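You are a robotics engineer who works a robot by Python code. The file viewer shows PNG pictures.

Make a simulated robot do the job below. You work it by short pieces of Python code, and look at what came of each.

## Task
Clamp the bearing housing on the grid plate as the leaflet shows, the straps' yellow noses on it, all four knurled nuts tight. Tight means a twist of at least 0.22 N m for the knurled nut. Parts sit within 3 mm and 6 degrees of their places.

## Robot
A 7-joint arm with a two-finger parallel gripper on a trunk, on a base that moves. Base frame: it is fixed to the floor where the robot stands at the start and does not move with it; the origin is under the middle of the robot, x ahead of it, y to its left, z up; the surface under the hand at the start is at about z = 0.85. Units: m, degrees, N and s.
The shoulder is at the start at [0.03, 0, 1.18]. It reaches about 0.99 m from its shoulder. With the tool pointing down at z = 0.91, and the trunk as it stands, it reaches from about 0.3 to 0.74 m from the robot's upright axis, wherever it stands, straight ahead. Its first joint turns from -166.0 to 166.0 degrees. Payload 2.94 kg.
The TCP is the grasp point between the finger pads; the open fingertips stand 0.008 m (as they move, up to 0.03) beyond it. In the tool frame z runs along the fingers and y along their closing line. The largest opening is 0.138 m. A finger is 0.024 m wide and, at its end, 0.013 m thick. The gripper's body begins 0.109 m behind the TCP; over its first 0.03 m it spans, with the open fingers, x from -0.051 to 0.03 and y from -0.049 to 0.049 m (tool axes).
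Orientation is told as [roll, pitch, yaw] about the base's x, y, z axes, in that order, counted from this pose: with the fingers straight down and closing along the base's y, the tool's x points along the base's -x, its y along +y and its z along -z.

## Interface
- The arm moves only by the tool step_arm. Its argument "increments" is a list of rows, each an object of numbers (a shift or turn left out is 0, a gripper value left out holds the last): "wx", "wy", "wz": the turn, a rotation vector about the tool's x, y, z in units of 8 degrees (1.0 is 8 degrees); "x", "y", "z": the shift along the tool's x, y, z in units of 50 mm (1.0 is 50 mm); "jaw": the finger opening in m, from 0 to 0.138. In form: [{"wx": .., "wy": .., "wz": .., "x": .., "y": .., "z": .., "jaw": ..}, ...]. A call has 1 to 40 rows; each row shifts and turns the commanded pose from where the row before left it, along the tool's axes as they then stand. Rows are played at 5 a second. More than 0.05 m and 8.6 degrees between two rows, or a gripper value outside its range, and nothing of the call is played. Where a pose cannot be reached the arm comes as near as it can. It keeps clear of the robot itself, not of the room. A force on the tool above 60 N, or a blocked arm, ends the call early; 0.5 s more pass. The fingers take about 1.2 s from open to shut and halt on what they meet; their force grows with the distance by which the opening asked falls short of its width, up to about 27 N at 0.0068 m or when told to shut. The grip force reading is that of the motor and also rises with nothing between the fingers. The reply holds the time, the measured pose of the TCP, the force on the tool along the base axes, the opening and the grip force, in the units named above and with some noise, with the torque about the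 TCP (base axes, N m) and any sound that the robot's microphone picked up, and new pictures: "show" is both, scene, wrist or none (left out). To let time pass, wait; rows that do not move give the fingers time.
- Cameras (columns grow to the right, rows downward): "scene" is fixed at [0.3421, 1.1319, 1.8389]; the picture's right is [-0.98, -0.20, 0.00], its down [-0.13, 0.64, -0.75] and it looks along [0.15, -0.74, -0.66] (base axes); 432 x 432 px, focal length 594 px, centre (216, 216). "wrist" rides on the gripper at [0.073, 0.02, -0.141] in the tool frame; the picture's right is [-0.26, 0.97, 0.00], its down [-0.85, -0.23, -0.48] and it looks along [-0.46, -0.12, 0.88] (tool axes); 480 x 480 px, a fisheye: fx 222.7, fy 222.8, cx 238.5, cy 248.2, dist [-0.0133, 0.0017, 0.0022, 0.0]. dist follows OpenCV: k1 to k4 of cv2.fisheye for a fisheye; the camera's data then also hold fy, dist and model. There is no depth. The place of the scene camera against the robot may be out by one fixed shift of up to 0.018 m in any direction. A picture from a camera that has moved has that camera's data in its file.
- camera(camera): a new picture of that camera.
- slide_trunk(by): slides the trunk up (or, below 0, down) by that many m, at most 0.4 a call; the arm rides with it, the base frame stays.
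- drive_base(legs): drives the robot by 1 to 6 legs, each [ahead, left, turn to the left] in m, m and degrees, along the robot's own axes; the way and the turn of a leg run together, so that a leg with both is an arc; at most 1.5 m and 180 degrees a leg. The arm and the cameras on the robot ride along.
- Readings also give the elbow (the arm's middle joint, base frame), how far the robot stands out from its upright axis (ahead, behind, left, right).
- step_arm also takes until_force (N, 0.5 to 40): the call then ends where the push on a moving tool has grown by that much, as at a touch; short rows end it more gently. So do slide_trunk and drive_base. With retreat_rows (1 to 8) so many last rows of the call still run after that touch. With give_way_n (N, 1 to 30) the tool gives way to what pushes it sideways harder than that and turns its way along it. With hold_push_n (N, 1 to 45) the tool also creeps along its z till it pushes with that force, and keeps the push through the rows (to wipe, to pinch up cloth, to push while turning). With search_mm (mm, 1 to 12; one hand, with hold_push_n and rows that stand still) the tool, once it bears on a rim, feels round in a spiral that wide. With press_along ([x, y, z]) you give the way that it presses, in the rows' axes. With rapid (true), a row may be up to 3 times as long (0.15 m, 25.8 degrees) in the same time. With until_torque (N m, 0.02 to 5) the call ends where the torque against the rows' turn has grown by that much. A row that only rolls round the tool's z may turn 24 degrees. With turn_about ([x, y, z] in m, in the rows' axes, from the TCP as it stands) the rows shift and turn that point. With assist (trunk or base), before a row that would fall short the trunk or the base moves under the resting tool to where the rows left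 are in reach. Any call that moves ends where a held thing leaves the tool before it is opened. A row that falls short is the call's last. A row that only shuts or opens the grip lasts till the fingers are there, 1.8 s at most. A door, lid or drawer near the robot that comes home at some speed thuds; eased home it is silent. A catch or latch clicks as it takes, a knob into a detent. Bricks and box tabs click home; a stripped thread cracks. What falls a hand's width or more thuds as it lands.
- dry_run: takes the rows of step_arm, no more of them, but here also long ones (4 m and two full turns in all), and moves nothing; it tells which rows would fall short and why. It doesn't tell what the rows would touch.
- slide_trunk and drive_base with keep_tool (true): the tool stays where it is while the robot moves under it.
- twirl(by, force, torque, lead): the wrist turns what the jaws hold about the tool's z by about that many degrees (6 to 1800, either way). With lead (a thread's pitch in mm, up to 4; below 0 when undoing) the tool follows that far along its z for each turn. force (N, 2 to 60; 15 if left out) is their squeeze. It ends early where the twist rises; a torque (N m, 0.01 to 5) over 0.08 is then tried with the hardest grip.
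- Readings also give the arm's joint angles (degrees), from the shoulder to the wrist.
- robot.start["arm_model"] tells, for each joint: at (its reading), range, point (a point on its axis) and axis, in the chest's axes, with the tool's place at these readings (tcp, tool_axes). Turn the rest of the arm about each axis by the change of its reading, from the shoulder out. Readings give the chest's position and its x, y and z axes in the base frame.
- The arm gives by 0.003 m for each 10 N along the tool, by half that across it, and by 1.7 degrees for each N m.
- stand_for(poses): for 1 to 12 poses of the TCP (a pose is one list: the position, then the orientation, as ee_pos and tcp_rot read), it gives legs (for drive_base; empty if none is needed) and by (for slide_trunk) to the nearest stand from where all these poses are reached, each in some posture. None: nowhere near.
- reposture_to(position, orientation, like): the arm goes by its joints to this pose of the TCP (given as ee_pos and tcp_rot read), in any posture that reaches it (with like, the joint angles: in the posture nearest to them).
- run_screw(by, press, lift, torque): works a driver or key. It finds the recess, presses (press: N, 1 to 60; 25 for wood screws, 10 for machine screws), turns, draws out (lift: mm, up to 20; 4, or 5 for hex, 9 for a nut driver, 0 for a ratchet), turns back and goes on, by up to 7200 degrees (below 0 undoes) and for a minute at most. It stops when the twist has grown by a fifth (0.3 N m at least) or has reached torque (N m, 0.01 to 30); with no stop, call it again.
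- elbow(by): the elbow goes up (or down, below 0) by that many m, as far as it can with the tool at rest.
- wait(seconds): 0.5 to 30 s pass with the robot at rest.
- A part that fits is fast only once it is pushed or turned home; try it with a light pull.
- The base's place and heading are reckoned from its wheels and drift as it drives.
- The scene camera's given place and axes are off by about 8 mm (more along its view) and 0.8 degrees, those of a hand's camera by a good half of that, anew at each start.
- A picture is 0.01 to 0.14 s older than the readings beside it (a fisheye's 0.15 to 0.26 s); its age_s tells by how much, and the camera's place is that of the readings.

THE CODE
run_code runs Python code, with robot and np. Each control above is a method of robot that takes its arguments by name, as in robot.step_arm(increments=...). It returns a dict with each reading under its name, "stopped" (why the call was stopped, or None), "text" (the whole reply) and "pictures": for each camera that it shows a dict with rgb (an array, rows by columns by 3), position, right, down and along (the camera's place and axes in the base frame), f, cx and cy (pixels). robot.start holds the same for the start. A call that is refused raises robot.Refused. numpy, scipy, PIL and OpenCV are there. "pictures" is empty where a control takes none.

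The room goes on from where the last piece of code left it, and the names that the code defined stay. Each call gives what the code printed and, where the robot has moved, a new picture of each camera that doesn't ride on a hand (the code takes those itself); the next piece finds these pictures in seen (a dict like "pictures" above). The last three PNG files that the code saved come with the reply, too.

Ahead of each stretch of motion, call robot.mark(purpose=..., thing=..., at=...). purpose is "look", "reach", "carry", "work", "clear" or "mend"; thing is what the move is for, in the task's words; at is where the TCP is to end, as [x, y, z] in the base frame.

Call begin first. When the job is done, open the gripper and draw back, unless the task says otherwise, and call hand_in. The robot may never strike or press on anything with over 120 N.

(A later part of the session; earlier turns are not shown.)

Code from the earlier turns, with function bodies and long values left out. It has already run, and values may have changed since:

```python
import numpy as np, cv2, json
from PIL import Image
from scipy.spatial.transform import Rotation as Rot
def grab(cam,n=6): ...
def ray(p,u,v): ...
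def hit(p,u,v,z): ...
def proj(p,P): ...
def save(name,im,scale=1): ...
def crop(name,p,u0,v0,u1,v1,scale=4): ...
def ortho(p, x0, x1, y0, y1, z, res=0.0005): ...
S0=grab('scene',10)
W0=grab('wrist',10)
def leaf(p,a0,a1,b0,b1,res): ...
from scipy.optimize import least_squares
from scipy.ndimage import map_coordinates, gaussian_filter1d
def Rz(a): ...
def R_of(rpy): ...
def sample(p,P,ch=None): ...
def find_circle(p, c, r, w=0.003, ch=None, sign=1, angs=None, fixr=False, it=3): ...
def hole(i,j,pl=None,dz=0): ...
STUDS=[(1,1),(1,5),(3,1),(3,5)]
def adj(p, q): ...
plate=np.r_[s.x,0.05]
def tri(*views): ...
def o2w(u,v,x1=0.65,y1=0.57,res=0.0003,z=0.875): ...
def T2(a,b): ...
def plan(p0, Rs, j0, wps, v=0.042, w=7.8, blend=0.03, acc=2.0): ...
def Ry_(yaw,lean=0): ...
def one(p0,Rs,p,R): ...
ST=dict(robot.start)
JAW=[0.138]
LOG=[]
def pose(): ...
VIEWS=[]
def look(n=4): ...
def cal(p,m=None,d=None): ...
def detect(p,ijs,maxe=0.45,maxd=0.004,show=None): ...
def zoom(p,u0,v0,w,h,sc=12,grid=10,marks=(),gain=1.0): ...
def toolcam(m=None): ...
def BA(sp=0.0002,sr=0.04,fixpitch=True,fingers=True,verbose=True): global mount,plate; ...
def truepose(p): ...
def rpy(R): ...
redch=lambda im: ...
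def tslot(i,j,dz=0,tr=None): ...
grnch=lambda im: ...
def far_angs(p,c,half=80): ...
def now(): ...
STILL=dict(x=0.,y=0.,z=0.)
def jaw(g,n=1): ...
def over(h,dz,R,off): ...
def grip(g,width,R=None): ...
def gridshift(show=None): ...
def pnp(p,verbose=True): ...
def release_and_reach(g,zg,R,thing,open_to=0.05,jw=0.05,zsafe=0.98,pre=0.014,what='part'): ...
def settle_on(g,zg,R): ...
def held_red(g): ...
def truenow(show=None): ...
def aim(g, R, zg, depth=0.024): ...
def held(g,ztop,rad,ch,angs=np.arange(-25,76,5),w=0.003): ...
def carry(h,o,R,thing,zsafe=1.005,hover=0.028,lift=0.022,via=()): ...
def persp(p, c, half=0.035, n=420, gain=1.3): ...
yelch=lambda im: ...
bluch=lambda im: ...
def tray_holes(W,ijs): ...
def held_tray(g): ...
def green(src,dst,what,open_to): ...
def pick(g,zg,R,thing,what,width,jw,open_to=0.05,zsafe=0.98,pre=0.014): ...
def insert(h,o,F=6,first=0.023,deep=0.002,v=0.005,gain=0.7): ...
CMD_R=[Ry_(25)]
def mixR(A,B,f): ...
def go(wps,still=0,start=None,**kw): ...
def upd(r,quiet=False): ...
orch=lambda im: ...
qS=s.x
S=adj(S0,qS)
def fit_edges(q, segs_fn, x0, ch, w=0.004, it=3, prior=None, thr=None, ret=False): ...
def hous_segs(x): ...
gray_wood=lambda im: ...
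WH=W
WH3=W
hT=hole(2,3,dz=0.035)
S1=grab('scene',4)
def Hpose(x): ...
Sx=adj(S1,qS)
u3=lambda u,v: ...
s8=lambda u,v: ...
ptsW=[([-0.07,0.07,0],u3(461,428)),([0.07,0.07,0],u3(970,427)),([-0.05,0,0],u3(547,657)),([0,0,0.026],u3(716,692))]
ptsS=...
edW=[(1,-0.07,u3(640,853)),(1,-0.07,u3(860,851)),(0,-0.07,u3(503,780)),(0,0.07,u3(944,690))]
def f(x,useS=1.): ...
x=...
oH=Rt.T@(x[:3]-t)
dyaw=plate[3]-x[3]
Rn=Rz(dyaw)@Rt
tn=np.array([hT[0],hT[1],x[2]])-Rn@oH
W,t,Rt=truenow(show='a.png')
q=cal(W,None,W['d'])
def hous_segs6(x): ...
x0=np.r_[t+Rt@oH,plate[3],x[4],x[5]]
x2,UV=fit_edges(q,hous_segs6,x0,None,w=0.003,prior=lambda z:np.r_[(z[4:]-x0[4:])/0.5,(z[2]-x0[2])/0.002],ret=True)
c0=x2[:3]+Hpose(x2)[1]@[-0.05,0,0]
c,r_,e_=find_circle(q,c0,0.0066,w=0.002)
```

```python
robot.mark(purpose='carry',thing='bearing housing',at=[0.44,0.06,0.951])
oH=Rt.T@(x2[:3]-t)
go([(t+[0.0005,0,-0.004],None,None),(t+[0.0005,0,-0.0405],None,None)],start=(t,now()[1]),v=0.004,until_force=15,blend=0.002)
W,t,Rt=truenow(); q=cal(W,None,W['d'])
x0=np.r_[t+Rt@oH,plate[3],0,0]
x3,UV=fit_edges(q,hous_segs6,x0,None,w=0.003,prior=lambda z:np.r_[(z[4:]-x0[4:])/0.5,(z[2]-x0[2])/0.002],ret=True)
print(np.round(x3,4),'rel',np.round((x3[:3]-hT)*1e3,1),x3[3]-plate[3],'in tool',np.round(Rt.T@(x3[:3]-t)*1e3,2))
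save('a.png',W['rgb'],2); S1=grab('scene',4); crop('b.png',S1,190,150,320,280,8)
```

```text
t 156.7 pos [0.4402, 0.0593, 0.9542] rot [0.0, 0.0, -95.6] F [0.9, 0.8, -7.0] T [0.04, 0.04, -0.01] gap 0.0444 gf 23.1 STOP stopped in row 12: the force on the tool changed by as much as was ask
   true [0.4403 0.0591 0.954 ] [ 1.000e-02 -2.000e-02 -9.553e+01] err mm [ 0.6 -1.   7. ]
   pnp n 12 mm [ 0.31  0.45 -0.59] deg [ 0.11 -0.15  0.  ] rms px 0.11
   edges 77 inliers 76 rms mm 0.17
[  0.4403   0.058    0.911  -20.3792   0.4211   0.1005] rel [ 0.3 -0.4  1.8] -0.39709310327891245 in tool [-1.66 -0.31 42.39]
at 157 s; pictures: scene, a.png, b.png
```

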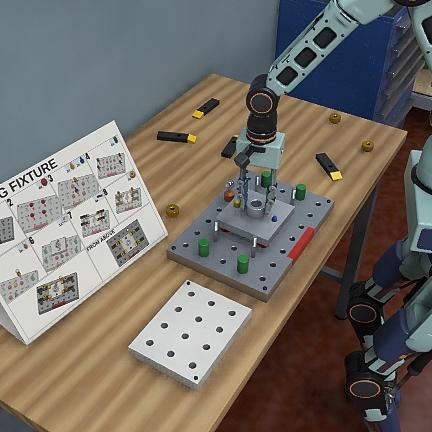

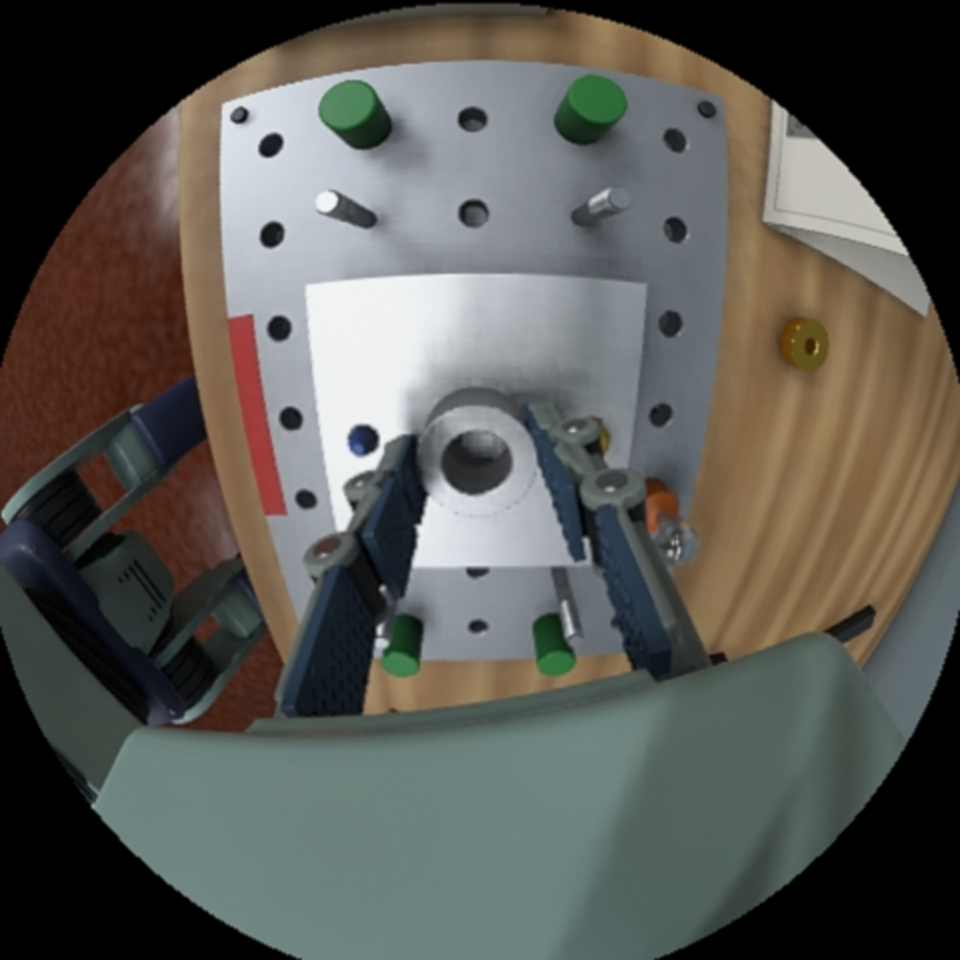

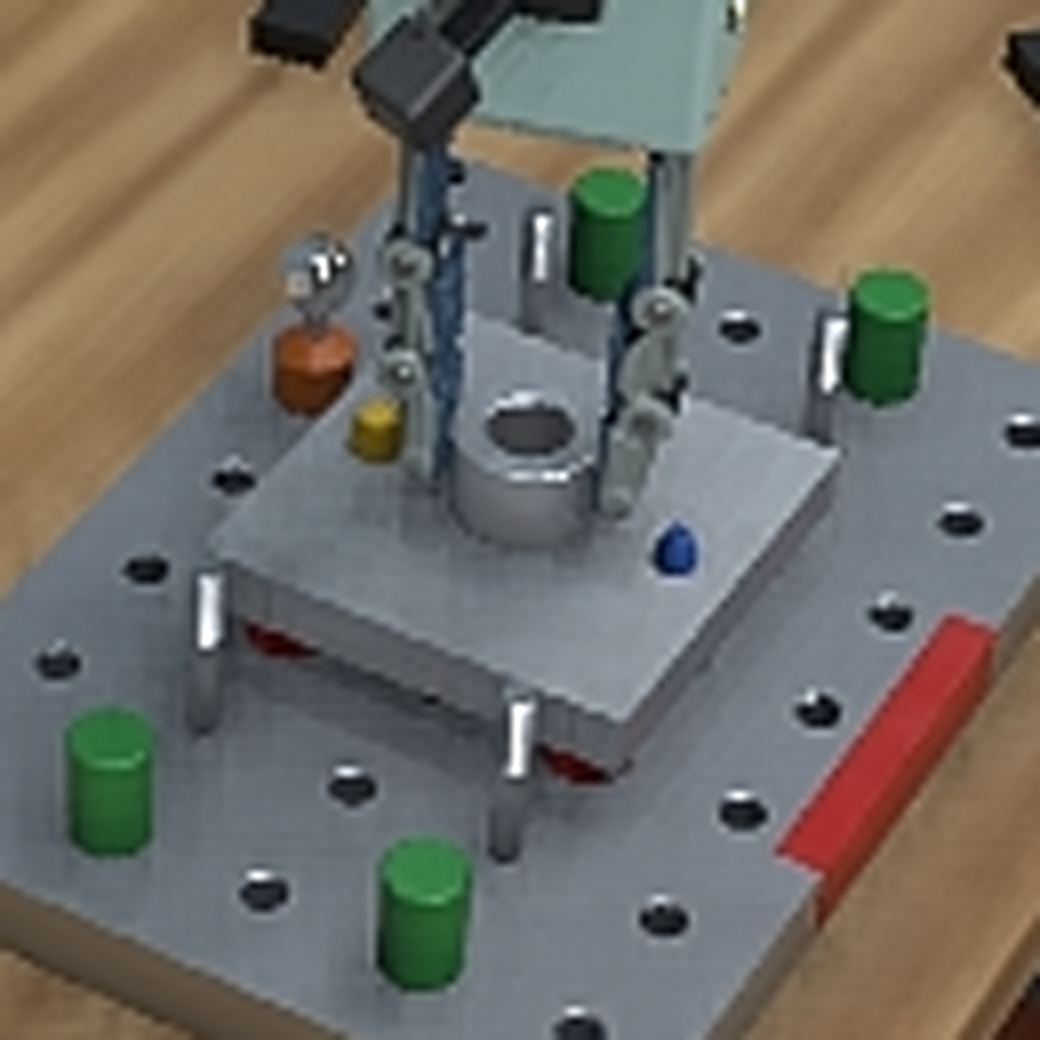

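```python
W0c=cal(W0)
save('a.png',np.hstack([ortho(W0c,0.12,0.82,-0.60,-0.15,0.862,0.0007),ortho(S,0.12,0.82,-0.60,-0.15,0.862,0.0007)]))
save('b.png',ortho(cal(WH3),0.12,0.82,-0.60,-0.15,0.862,0.0007))
save('c.png',zoom(S0,330,110,102,322,4,grid=20,gain=1.5))
for yaw in(-113,67):
    print(robot.stand_for(poses=[[0.66,-0.482,0.883,0,0,yaw]])['text'])
```

```text
legs: [[0.225, -0.15, 0.0]]
by: -0.3
legs: [[0.225, -0.15, 0.0]]
by: -0.3
at 157 s; pictures: scene, a.png, b.png, c.png
```

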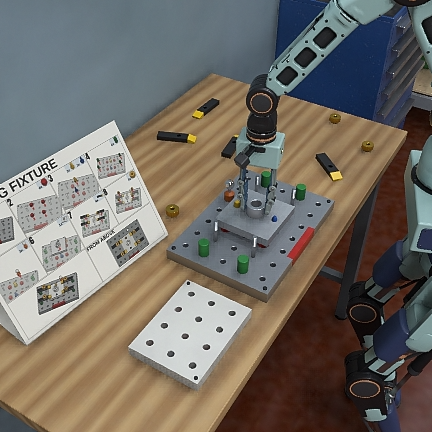

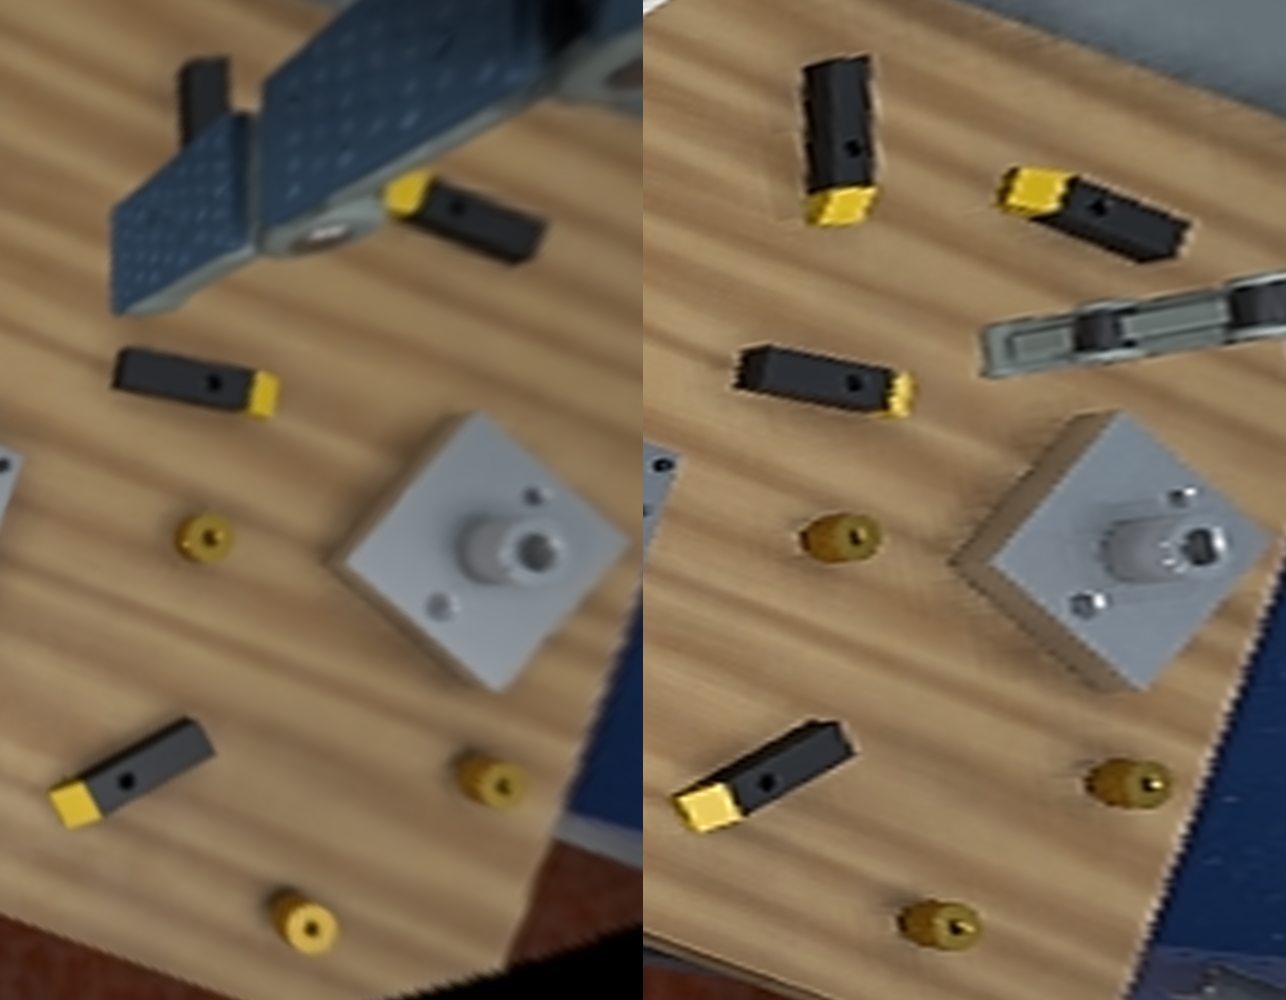

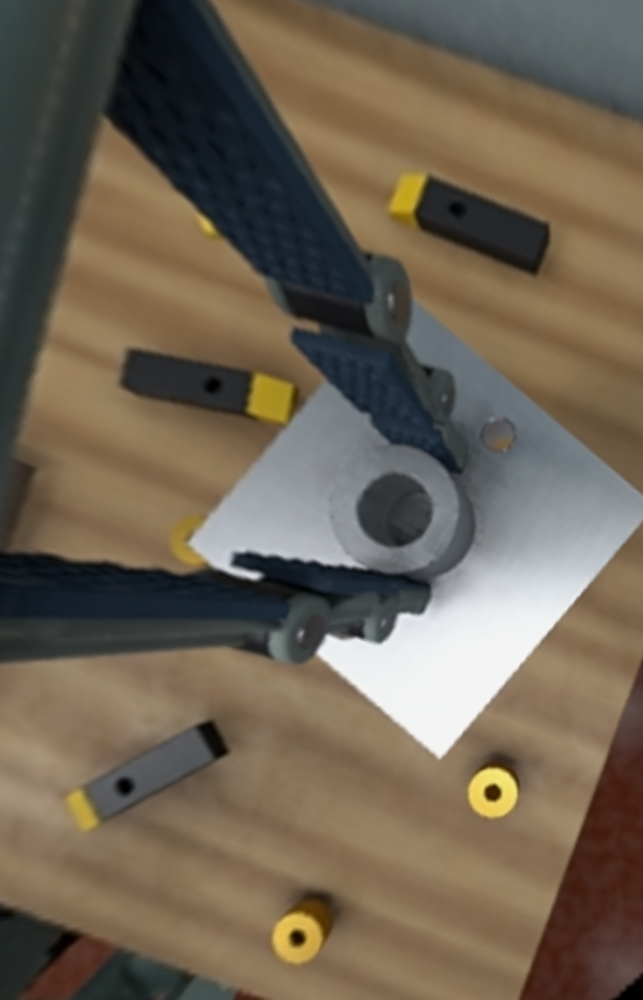

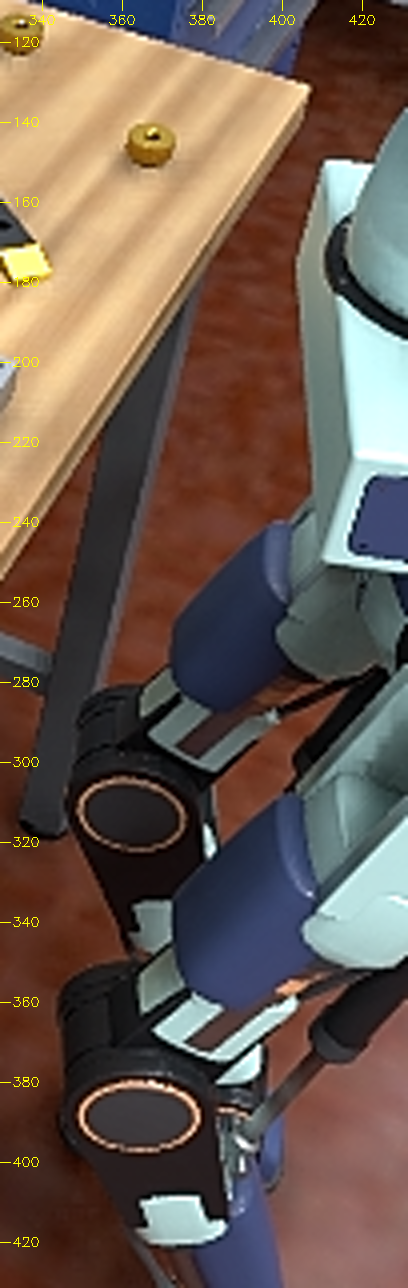

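```python
def sym(uvn,uvf):
    s=least_squares(lambda x:np.r_[proj(S,[x[0],x[1],x[2]])-uvn,proj(S,[x[0],-x[1],x[2]])-uvf],[0.1,0.1,0.7]); return np.round(s.x,3),np.round(s.fun,1)
c4=lambda u,v:np.array([330+(u+.5)/4-.5,110+(v+.5)/4-.5])
print('thigh top',sym(c4(290,797),c4(275,523)))
print('thigh low',sym(c4(175,905),c4(172,625)))
print('knee',sym(c4(62,1010),c4(78,720)))
print('box top',sym(c4(350,462),c4(326,161)))
print('box low',sym(c4(320,555),c4(297,265)))
n_=Rz(-20)@[1,0,0]; l_=Rz(-20)@[0,1,0]
for k,uv in dict(t1=(1220,396),t3=(640,1290),tm=(1000,735)).items():
    X=hit(S,*(np.array(uv)/3-1/3),0.85); print(k,np.round(X,3),'ahead',round(X@n_,3),'left',round(X@l_,3))
for k,(uv,z) in dict(legfoot=(c4(42,830),0.0),legtop=(c4(190,300),0.6)).items():
    X=hit(S,*uv,z); print(k,np.round(X,3),'ahead',round(X@n_,3),'left',round(X@l_,3))
W=VIEWS[-2]
save('a.png',zoom(W,0,150,160,230,5,grid=20,gain=1.6))
```

```text
thigh top (array([0.064, 0.123, 0.726]), array([-0.1,  0. ,  0.1, -0. ]))
thigh low (array([0.112, 0.126, 0.614]), array([-0.2,  0. ,  0.3, -0. ]))
knee (array([0.162, 0.132, 0.496]), array([ 0.6,  0. , -0.6, -0. ]))
box top (array([0.092, 0.14 , 1.005]), array([ 0.3, -0. , -0.4,  0. ]))
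box low (array([0.092, 0.133, 0.932]), array([-0.3,  0. ,  0.3, -0. ]))
t1 [ 0.055 -0.478  0.85 ] ahead 0.215 left -0.431
t3 [0.434 0.59  0.85 ] ahead 0.206 left 0.703
tm [0.248 0.067 0.85 ] ahead 0.211 left 0.148
legfoot [ 0.126 -0.449 -0.   ] ahead 0.272 left -0.379
legtop [ 0.094 -0.533  0.6  ] ahead 0.271 left -0.469
at 157 s; pictures: a.png
```

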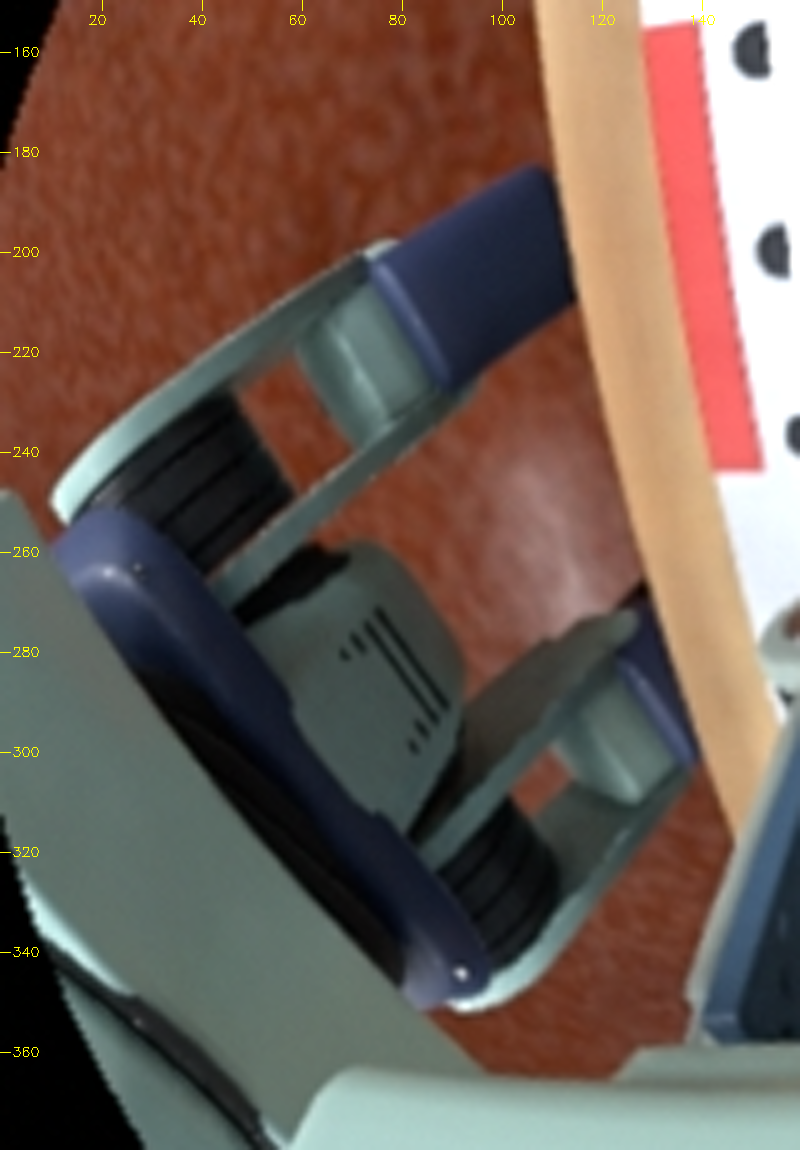

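```python
t,Rt=now()
robot.mark(purpose='clear',thing='bearing housing',at=[0.44,0.06,1.0])
upd(robot.step_arm(increments=[dict(z=0.04),dict(STILL),dict(jaw=0.058)])); JAW[0]=0.058
Wc,tc,Rc=truenow(); q=cal(Wc,None,Wc['d'])
x4=fit_edges(q,hous_segs6,x3,None,w=0.003,prior=lambda z:np.r_[(z[4:])/0.5,(z[2]-0.91)/0.002]); print(np.round(x4,4),np.round((x4[:3]-hT)*1e3,1))
s3=np.array([0.5505,-0.299,0.862,-100.])
def sgrip(s,back=0.006): return s[:3]-Rz(s[3])@[back,0,0]
g=sgrip(s3); R3=Ry_(s3[3])
robot.mark(purpose='reach',thing='strap',at=[round(g[0],3),round(g[1],3),0.882])
t,Rt=now()
go([([t[0],t[1],0.99],None,None),([g[0],g[1]+0.06,0.985],R3,0.056),([g[0],g[1],0.925],R3,0.056,0.7)],still=3,blend=0.025)
W=look(); save('a.png',W['rgb'],2); save('b.png',ortho(cal(W),g[0]-0.06,g[0]+0.06,g[1]-0.08,g[1]+0.1,0.862,0.00015))
```

```text
t 158.0 pos [0.4411, 0.0604, 0.9526] rot [0.0, 0.0, -95.6] F [-0.2, -0.21, -0.55] T [0.01, 0.0, 0.0] gap 0.0582 gf 0.1 
   pnp n 12 mm [ 1.15  0.36 -1.14] deg [ 0.05 -0.16  0.08] rms px 0.08
   edges 75 inliers 73 rms mm 0.15
[ 4.40100e-01  5.82000e-02  9.11200e-01 -2.04198e+01 -1.04000e-02
 -2.04000e-01] [ 0.2 -0.2  2. ]
t 161.3 pos [0.5509, -0.2939, 0.9262] rot [0.1, -0.1, -100.4] F [0.29, -0.13, -0.27] T [0.0, -0.01, 0.04] gap 0.0552 gf 0.2 
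   true [ 0.5491 -0.2951  0.9247] [-4.0000e-02 -1.9000e-01 -1.0041e+02] err mm [-2.5 -2.  -0.3]
at 161 s; pictures: scene, a.png, b.png
```

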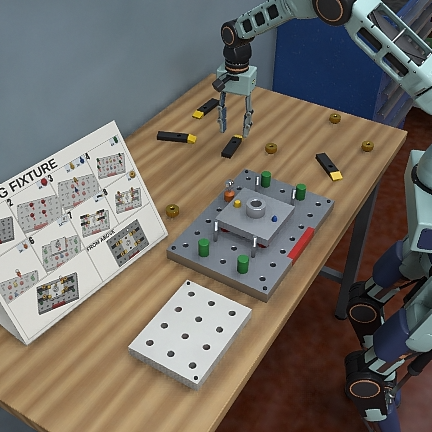

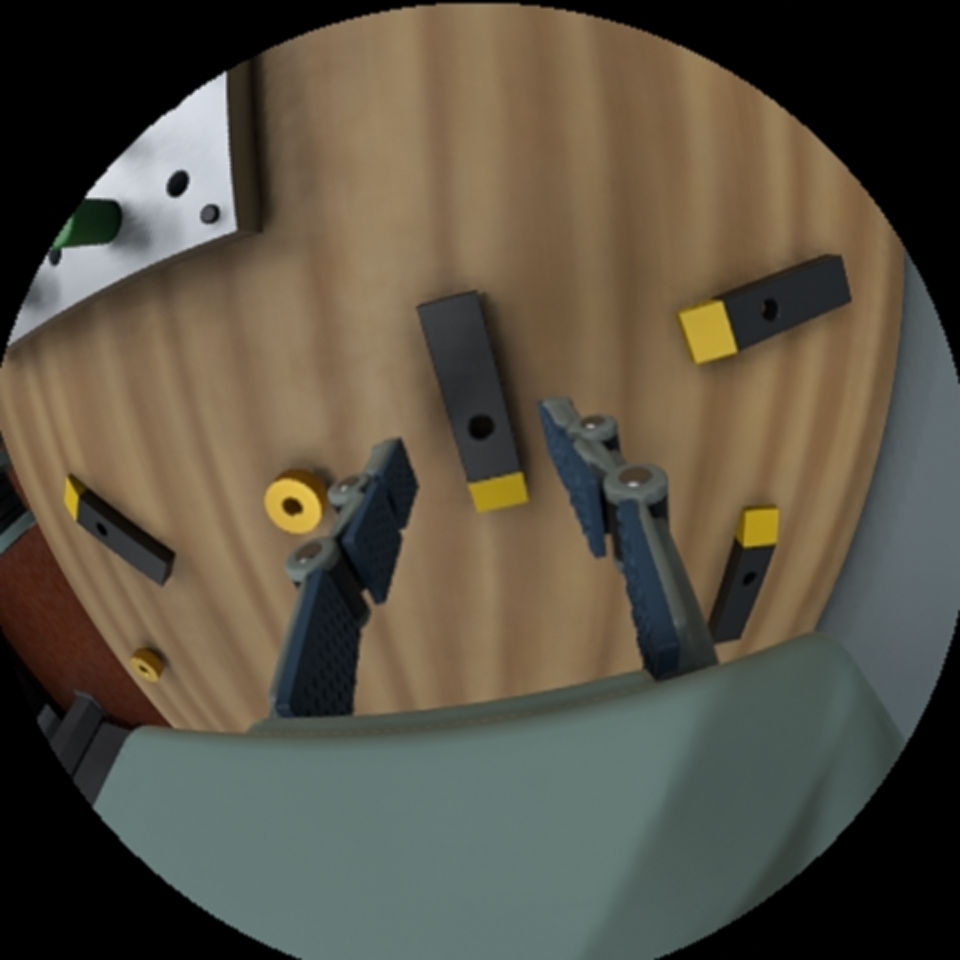

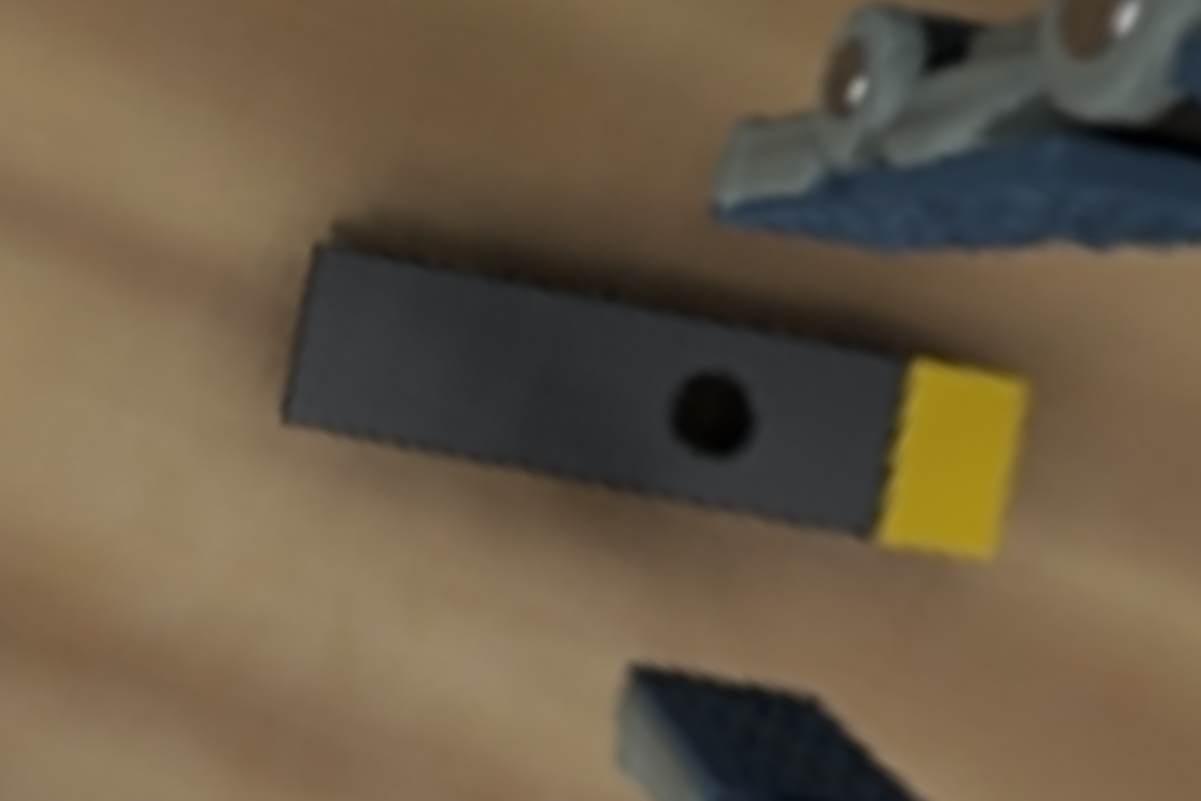

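```python
def fit_strap(q,s,w=0.005,x0=-0.055,x1=0.02,hw=0.014,line=True):
    s=np.array(s,float)
    c,r_,e_=find_circle(q,s[:3],0.0064,w=w); c,r_,e_=find_circle(q,c,0.0064,w=0.002); s[:3]=c
    out=''
    if line:
      for it in range(2):
        Rs_=Rz(s[3]); cam=Rs_.T@(q['position']-c); sides=[sg for sg in(1,-1) if cam[1]*sg<hw+0.002]; sl=[]
        for sg in sides:
            xs=np.linspace(x0,x1,20); ss=np.linspace(-0.004,0.004,41)
            P=c+(np.stack([xs[:,None]+0*ss,sg*(hw+ss)+0*xs[:,None],0*xs[:,None]*ss],-1))@Rs_.T
            I=sample(q,P,0); G=np.gradient(gaussian_filter1d(I,1.5,axis=1),axis=1); ye=sg*(hw+ss[G[:,1:-1].argmax(1)+1])
            f=least_squares(lambda a:(a[0]+a[1]*xs-ye)*1000/0.2,[sg*hw,0],loss='cauchy',x_scale=1e-3); sl.append(f.x); out=f'edge at {f.x[0]*1e3:.1f} inl {(abs(f.fun)<2).sum()}'
        s[3]+=np.degrees(np.arctan(np.mean([a[1] for a in sl])))
    print('   strap',np.round(s,4),'r',round(r_*1e3,2),round(e_,2),out); return s,proj(q,c)
W3=W
sa,uva=fit_strap(cal(W3),s3); sb,uvb=fit_strap(cal(WH3),s3); sc_,uvc=fit_strap(cal(WH),s3,line=False); sd,uvd=fit_strap(cal(W0),s3)
print(tri((cal(W3),uva),(cal(WH3),uvb),(cal(WH),uvc),(cal(W0),uvd)))
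s4=np.array([0.272,-0.238,0.862,117.]); s2=np.array([0.675,-0.470,0.862,70.]); s1=np.array([0.716,-0.297,0.862,182.])
for s_ in(s1,s2,s4): fit_strap(cal(W3),s_,w=0.006)
```

```text
strap [   0.5493   -0.2999    0.862  -101.2238] r 6.15 0.23 edge at -13.8 inl 20
   strap [   0.5504   -0.2986    0.862  -101.17  ] r 5.06 0.44 edge at 14.7 inl 18
   strap [   0.5503   -0.2997    0.862  -100.    ] r 5.36 0.4 
   strap [   0.5524   -0.2993    0.862  -100.4989] r 5.02 0.32 edge at 14.5 inl 11
(array([ 0.5505292 , -0.29930307,  0.86241257]), [np.float64(1.2), np.float64(0.5), np.float64(0.6), np.float64(1.8)])
   strap [  0.7126  -0.2993   0.862  182.3845] r 5.6 0.36 edge at 14.0 inl 20
   strap [ 0.6719 -0.4703  0.862  67.8913] r 5.35 0.31 edge at -14.0 inl 17
   strap [  0.2712  -0.2393   0.862  118.2625] r 5.28 0.36 edge at 14.0 inl 16
at 161 s; pictures: none, as the robot has not moved
```

```python
def grip_strap(s,yaw,lean=0,zg=0.8825):
    R=Ry_(yaw,lean); a=aim(sgrip(s),R,zg,0.026)
    t,Rt=now(); b=a.copy(); b[:2]=t[:2]+0.85*(a[:2]-t[:2])
    go([(b+[0,0,0.02],R,None),(b,R,None,0.5)],v=0.02,still=1,blend=0.01)
    jaw(0.012,2)
    W=look(); t,Rt=truepose(W); q=cal(W)
    s2_,uv=fit_strap(q,s,w=0.004,line=False)
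    o=Rt.T@(s2_[:3]-t); print('   hole in tool',np.round(o*1e3,2),'tcp z',round(t[2],4))
    save('a.png',zoom(W,160,120,160,170,5,gain=1.8,marks=[uv]))
    return o,Rt
oS,Rg=grip_strap(sa,sa[3])
```

```text
t 162.8 pos [0.5523, -0.2939, 0.884] rot [0.0, -0.2, -101.2] F [-0.1, 0.9, -0.2] T [-0.01, 0.03, -0.02] gap 0.0552 gf 0.1 
   true [ 0.551  -0.2944  0.8837] [ 2.000e-02 -2.200e-01 -1.011e+02] err mm [ 0.7 -0.3  1.2]
t 163.8 pos [0.5524, -0.2939, 0.8837] rot [0.0, -0.3, -101.2] F [0.37, -0.24, 0.06] T [0.11, -0.03, 0.02] gap 0.0281 gf 26.8 
   strap [   0.5496   -0.2999    0.862  -101.2238] r 6.47 0.29 
   hole in tool [-5.54 -0.44 21.31] tcp z 0.8833
at 164 s; pictures: scene, a.png
```

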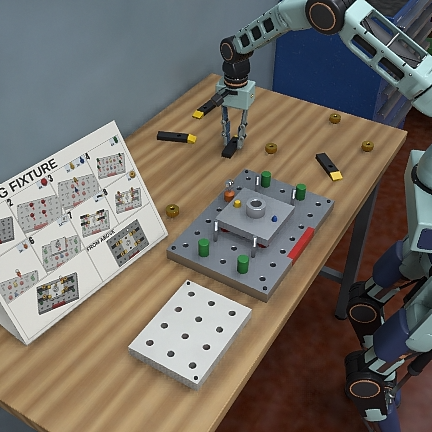

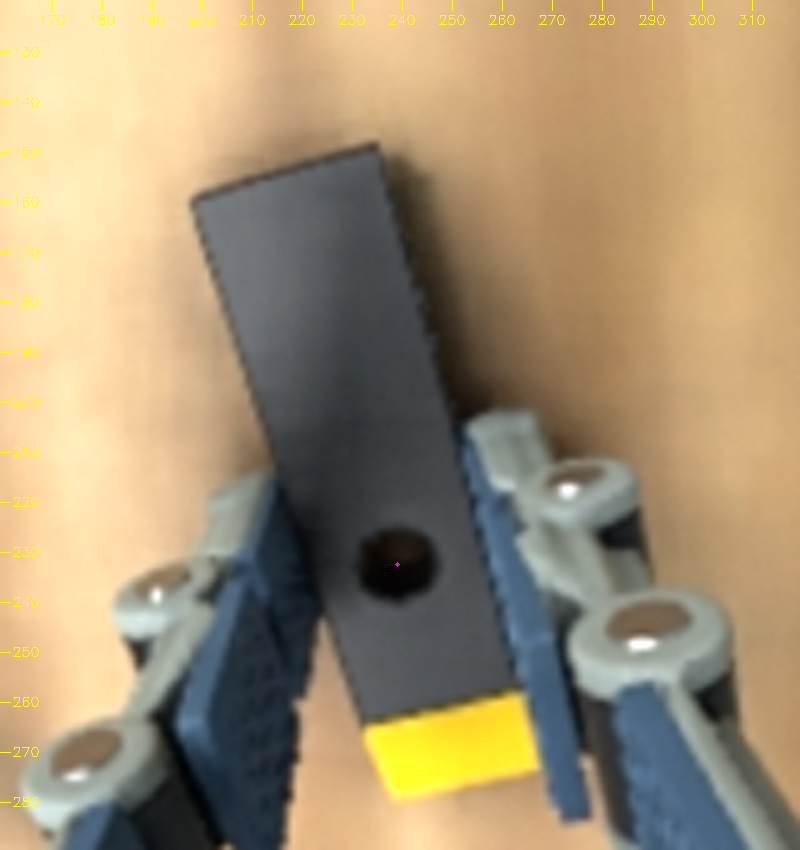

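```python
good=[p for p in VIEWS if len(p.get('ob2',{}))>=11]
for ij in STUDS:
    vs=[]
    for p in good:
        q=cal(p,None,p['d']); c0=hole(*ij,dz=0.06); uv=proj(q,c0); d=q['position']-c0
        if np.hypot(uv[0]-238,uv[1]-248)>200 or uv[1]>330 or np.degrees(np.arctan2(np.hypot(*d[:2]),d[2]))>42: continue
        vs.append(persp(q,c0,half=0.015,n=150,gain=1))
    print(ij,len(vs))
    for v_ in vs: cv2.circle(v_,(75,75),2,(255,0,0),-1)
    vs=vs[:8]+[np.zeros((150,150,3))]*(8-len(vs[:8])); 
    if ij==STUDS[0]: rowsim=[]
    rowsim.append(np.hstack(vs))
save('a.png',np.vstack(rowsim))
```

```text
(1, 1) 4
(1, 5) 6
(3, 1) 6
(3, 5) 6
at 164 s; pictures: a.png
```

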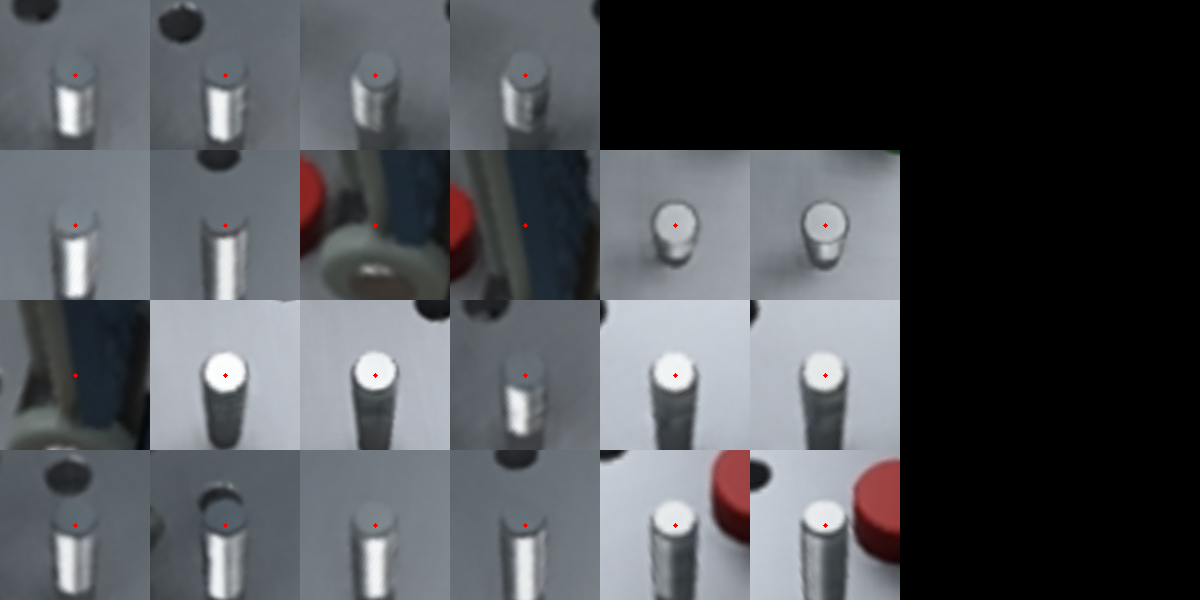

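```python
ZS=0.0485 # strap top over the plate when it lies in place
def strap_over(ij,o,R,zsafe=0.995,via=()):
    h=hole(*ij,dz=ZS); carry(h,o,R,'strap',zsafe=zsafe,hover=0.033,lift=0.01,via=via)
    W,t,Rt=truenow(); q=cal(W,None,W['d'])
    c,r_,e_=find_circle(q,t+Rt@o,0.0064,w=0.002); print('   hole in tool now',np.round(Rt.T@(c-t)*1e3,2),round(r_*1e3,2),round(e_,2),'rel',np.round((t+Rt@o-h)*1e3,1),'yaw',rpy(Rt))
    save('a.png',W['rgb'],2); return h,t,Rt
oS[1]=-0.0002
h,t,Rt=strap_over((3,1),oS,Ry_(plate[3]-90))
```

```text
t 167.7 pos [0.4324, 0.1796, 0.9766] rot [0.0, -0.1, -110.3] F [0.42, 0.25, -3.89] T [-0.02, 0.0, -0.02] gap 0.0281 gf 26.7 
   true [0.4306 0.178  0.9758] [ 5.000e-02  0.000e+00 -1.103e+02] err mm [ 1.3  3.4 -1.3]
   pnp n 7 mm [1.82 0.59 0.18] deg [0.05 0.07 0.02] rms px 0.13
   hole in tool now [-5.87 -0.18 21.31] 6.66 0.37 rel [ 3.1  4.  31.9] yaw [-3.19858472e-02  2.88356441e-02 -1.10280673e+02]
at 168 s; pictures: scene, a.png
```

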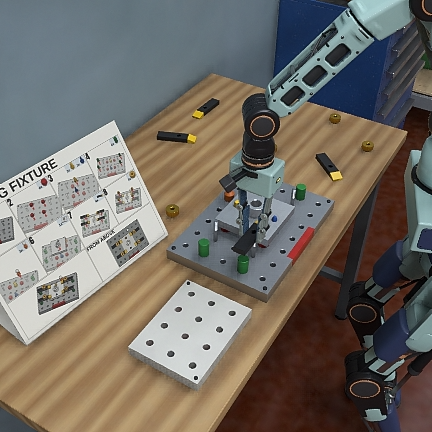

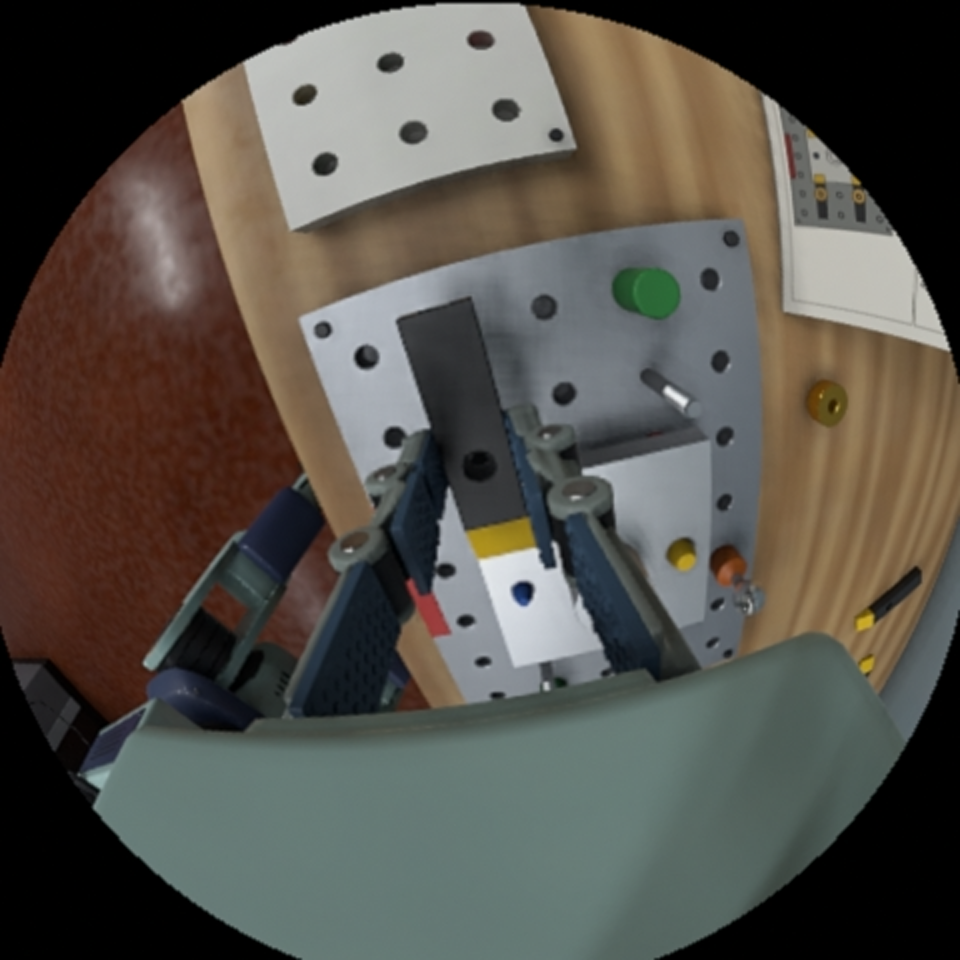

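```python
def align(h,o,dz,tol=0.0009,tries=2,gain=0.85,state=None):
    W,t,Rt=truenow() if state is None else state
    for k in range(tries):
        rel=t+Rt@o-h
        if np.hypot(*rel[:2])<tol: break
        tgt=t-[gain*rel[0],gain*rel[1],rel[2]-dz]
        go([(tgt,None,None)],start=(t,now()[1]),v=0.006,still=3)
        W,t,Rt=truenow(); print('   rel',np.round((t+Rt@o-h)*1e3,1)); tol=tol*1.5
    return W,t,Rt
def lower(h,o,state,F=7,deep=0.003,v=0.005,gain=0.5):
    W,t,Rt=state; rel=t+Rt@o-h; a=t-[gain*rel[0],gain*rel[1],0.001]; b=a.copy(); b[2]=t[2]-rel[2]-deep
    go([(a,None,None),(b,None,None)],start=(t,now()[1]),v=v,until_force=F,blend=0.001)
    W,t,Rt=truenow(); rel=t+Rt@o-h; print('rel',np.round(rel*1e3,1)); return rel
oS[0]=-0.0057
st=align(h,oS,0.031,state=(VIEWS[-1],t,Rt))
rel=lower(h,oS,st)
save('a.png',VIEWS[-1]['rgb'],2)
```

```text
t 168.8 pos [0.429, 0.1743, 0.9757] rot [0.1, -0.1, -110.3] F [0.06, 0.17, -3.35] T [0.02, -0.02, 0.0] gap 0.0281 gf 26.9 
   true [0.4278 0.1742 0.9757] [ 1.0000e-02 -0.0000e+00 -1.1022e+02] err mm [-1.9 -1.1  0.7]
   pnp n 8 mm [ 1.59 -0.58 -0.95] deg [ 0.14 -0.15 -0.03] rms px 0.12
   rel [ 0.2 -1.  30.7]
t 171.2 pos [0.4303, 0.1731, 0.9486] rot [0.0, 0.0, -110.3] F [-1.1, 1.4, -2.1] T [0.02, -0.01, -0.01] gap 0.0281 gf 27.2 STOP stopped in row 9: the force on the tool changed by as much as was aske
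   true [0.4295 0.1734 0.9468] [ 6.0000e-02  2.0000e-02 -1.1022e+02] err mm [ 0.1 -0.8  5.8]
   pnp n 8 mm [ 0.44  0.16 -0.59] deg [ 0.03 -0.13 -0.01] rms px 0.09
rel [ 0.7 -1.2  2.2]
at 171 s; pictures: scene, a.png
```

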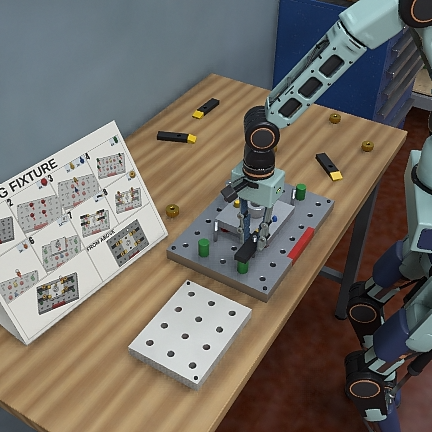

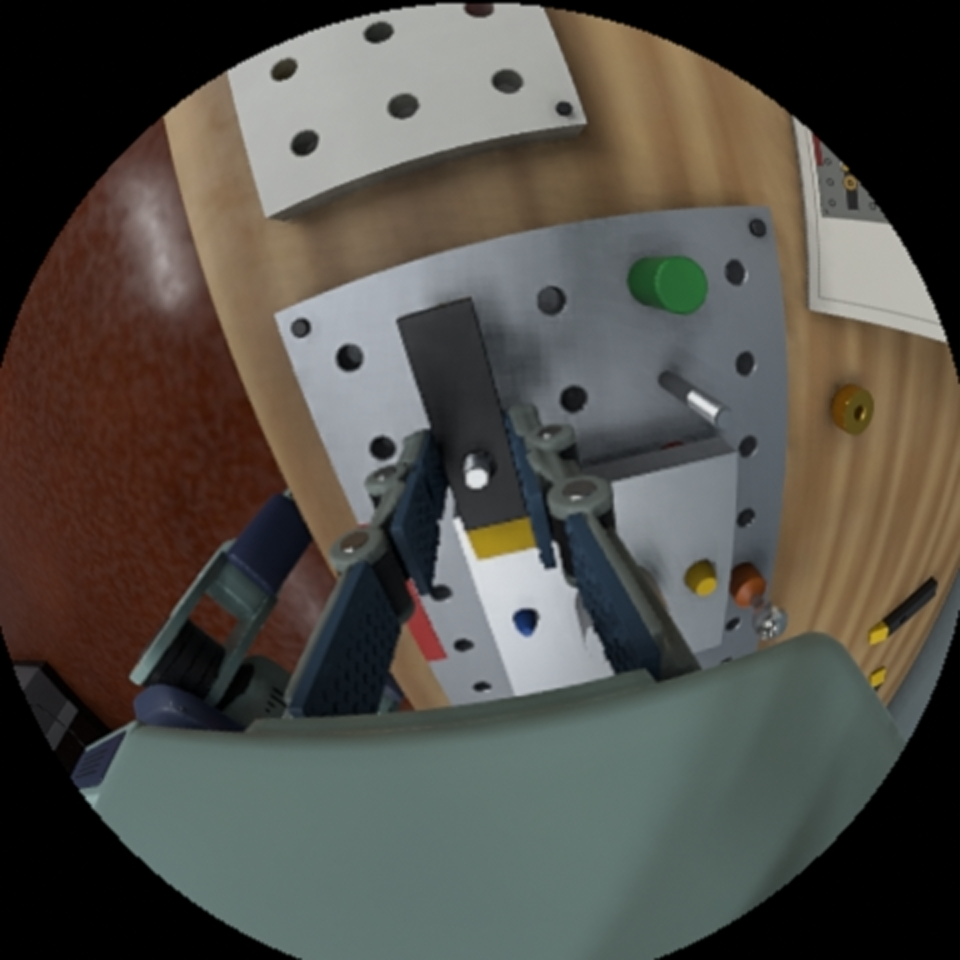

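```python
def to_strap(s,yaw,lean=0,what='strap',via=(),zsafe=0.985,open_to=0.05):
    t,Rt=now()
    robot.mark(purpose='clear',thing=what,at=[round(float(t[0]),3),round(float(t[1]),3),zsafe])
    upd(robot.step_arm(increments=[dict(z=0.02),dict(jaw=open_to)])); JAW[0]=open_to
    R=Ry_(yaw,lean); a=aim(sgrip(s),R,0.8825,0.026)
    robot.mark(purpose='reach',thing='strap',at=[round(float(x_),3) for x_ in a])
    t,Rt=now()
    go([([t[0],t[1],zsafe],None,None)]+list(via)+[([a[0],a[1],zsafe-0.005],R,0.056),(a+[0,0,0.042],R,0.056,0.7)],still=3,blend=0.025)
    W=look(); s,uv=fit_strap(cal(W),s,w=0.006); save('b.png',zoom(W,140,100,200,200,4,marks=[uv],gain=1.4)); return s
s4=np.array([0.2712,-0.2393,0.862,118.3])
s4=to_strap(s4,s4[3]-180)
```

```text
t 172.1 pos [0.4307, 0.1739, 0.9455] rot [0.0, 0.0, -110.3] F [-0.9, 1.0, 0.8] T [0.0, 0.01, -0.01] gap 0.0497 gf 0.1 
t 175.8 pos [0.2728, -0.2456, 0.9225] rot [0.2, 0.1, -61.8] F [-0.36, -0.29, -0.23] T [-0.02, -0.01, 0.03] gap 0.0555 gf 0.1 
   true [ 0.2726 -0.2458  0.9236] [ 1.700e-01  6.000e-02 -6.169e+01] err mm [-1.4 -1.2 -0.9]
   strap [  0.271   -0.2394   0.862  118.4955] r 6.47 0.26 edge at -14.1 inl 19
at 176 s; pictures: scene, b.png
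```

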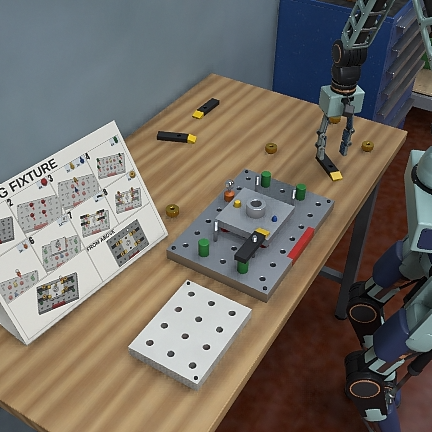

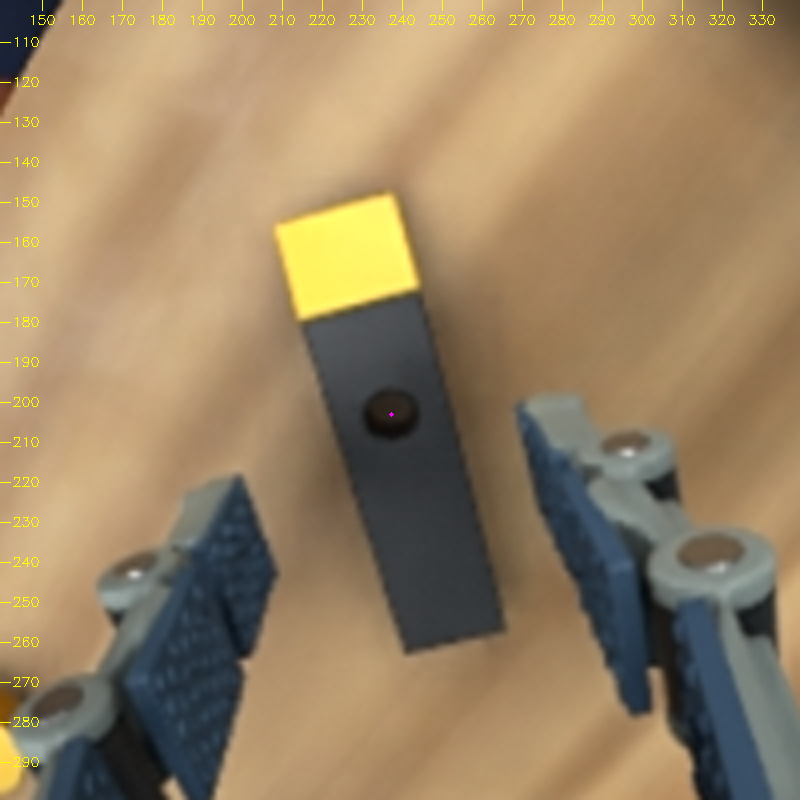

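```python
oS,Rg=grip_strap(s4,s4[3]-180)
Image.open('a.png').save('c.png')
ZS=0.0495
if 0.026<ST['finger_gap']<0.030:
    oS[1]=-0.0002
    h,t,Rt=strap_over((3,5),oS,Ry_(plate[3]-90))
```

```text
t 177.2 pos [0.2737, -0.2433, 0.8833] rot [0.2, 0.1, -61.8] F [-1.0, 0.0, -0.6] T [0.0, -0.01, -0.01] gap 0.0555 gf 0.0 
   true [ 0.274  -0.2452  0.8829] [  0.17   0.13 -61.81] err mm [ 0.3 -0.3  0.4]
t 178.1 pos [0.2735, -0.2429, 0.8835] rot [0.2, 0.1, -61.8] F [0.04, 0.01, 0.31] T [0.02, 0.0, 0.0] gap 0.0279 gf 26.8 
   strap [  0.2706  -0.239    0.862  118.4955] r 6.23 0.36 
   hole in tool [ 6.52 -0.2  21.13] tcp z 0.8831
t 180.9 pos [0.358, -0.0217, 0.979] rot [0.1, -0.2, -110.2] F [-0.59, 0.83, -2.84] T [-0.03, -0.02, -0.01] gap 0.0279 gf 26.9 
   true [ 0.3553 -0.0222  0.9782] [   0.17   -0.23 -110.07] err mm [-1.4  2.5  0.4]
   pnp n 9 mm [ 2.13 -0.55 -1.57] deg [ 0.06  0.03 -0.1 ] rms px 0.04
   hole in tool now [ 6.03 -0.51 21.13] 6.72 0.46 rel [ 0.7  1.8 31.8] yaw [   0.12652237   -0.18376669 -110.16830104]
at 181 s; pictures: scene, c.png, a.png
```

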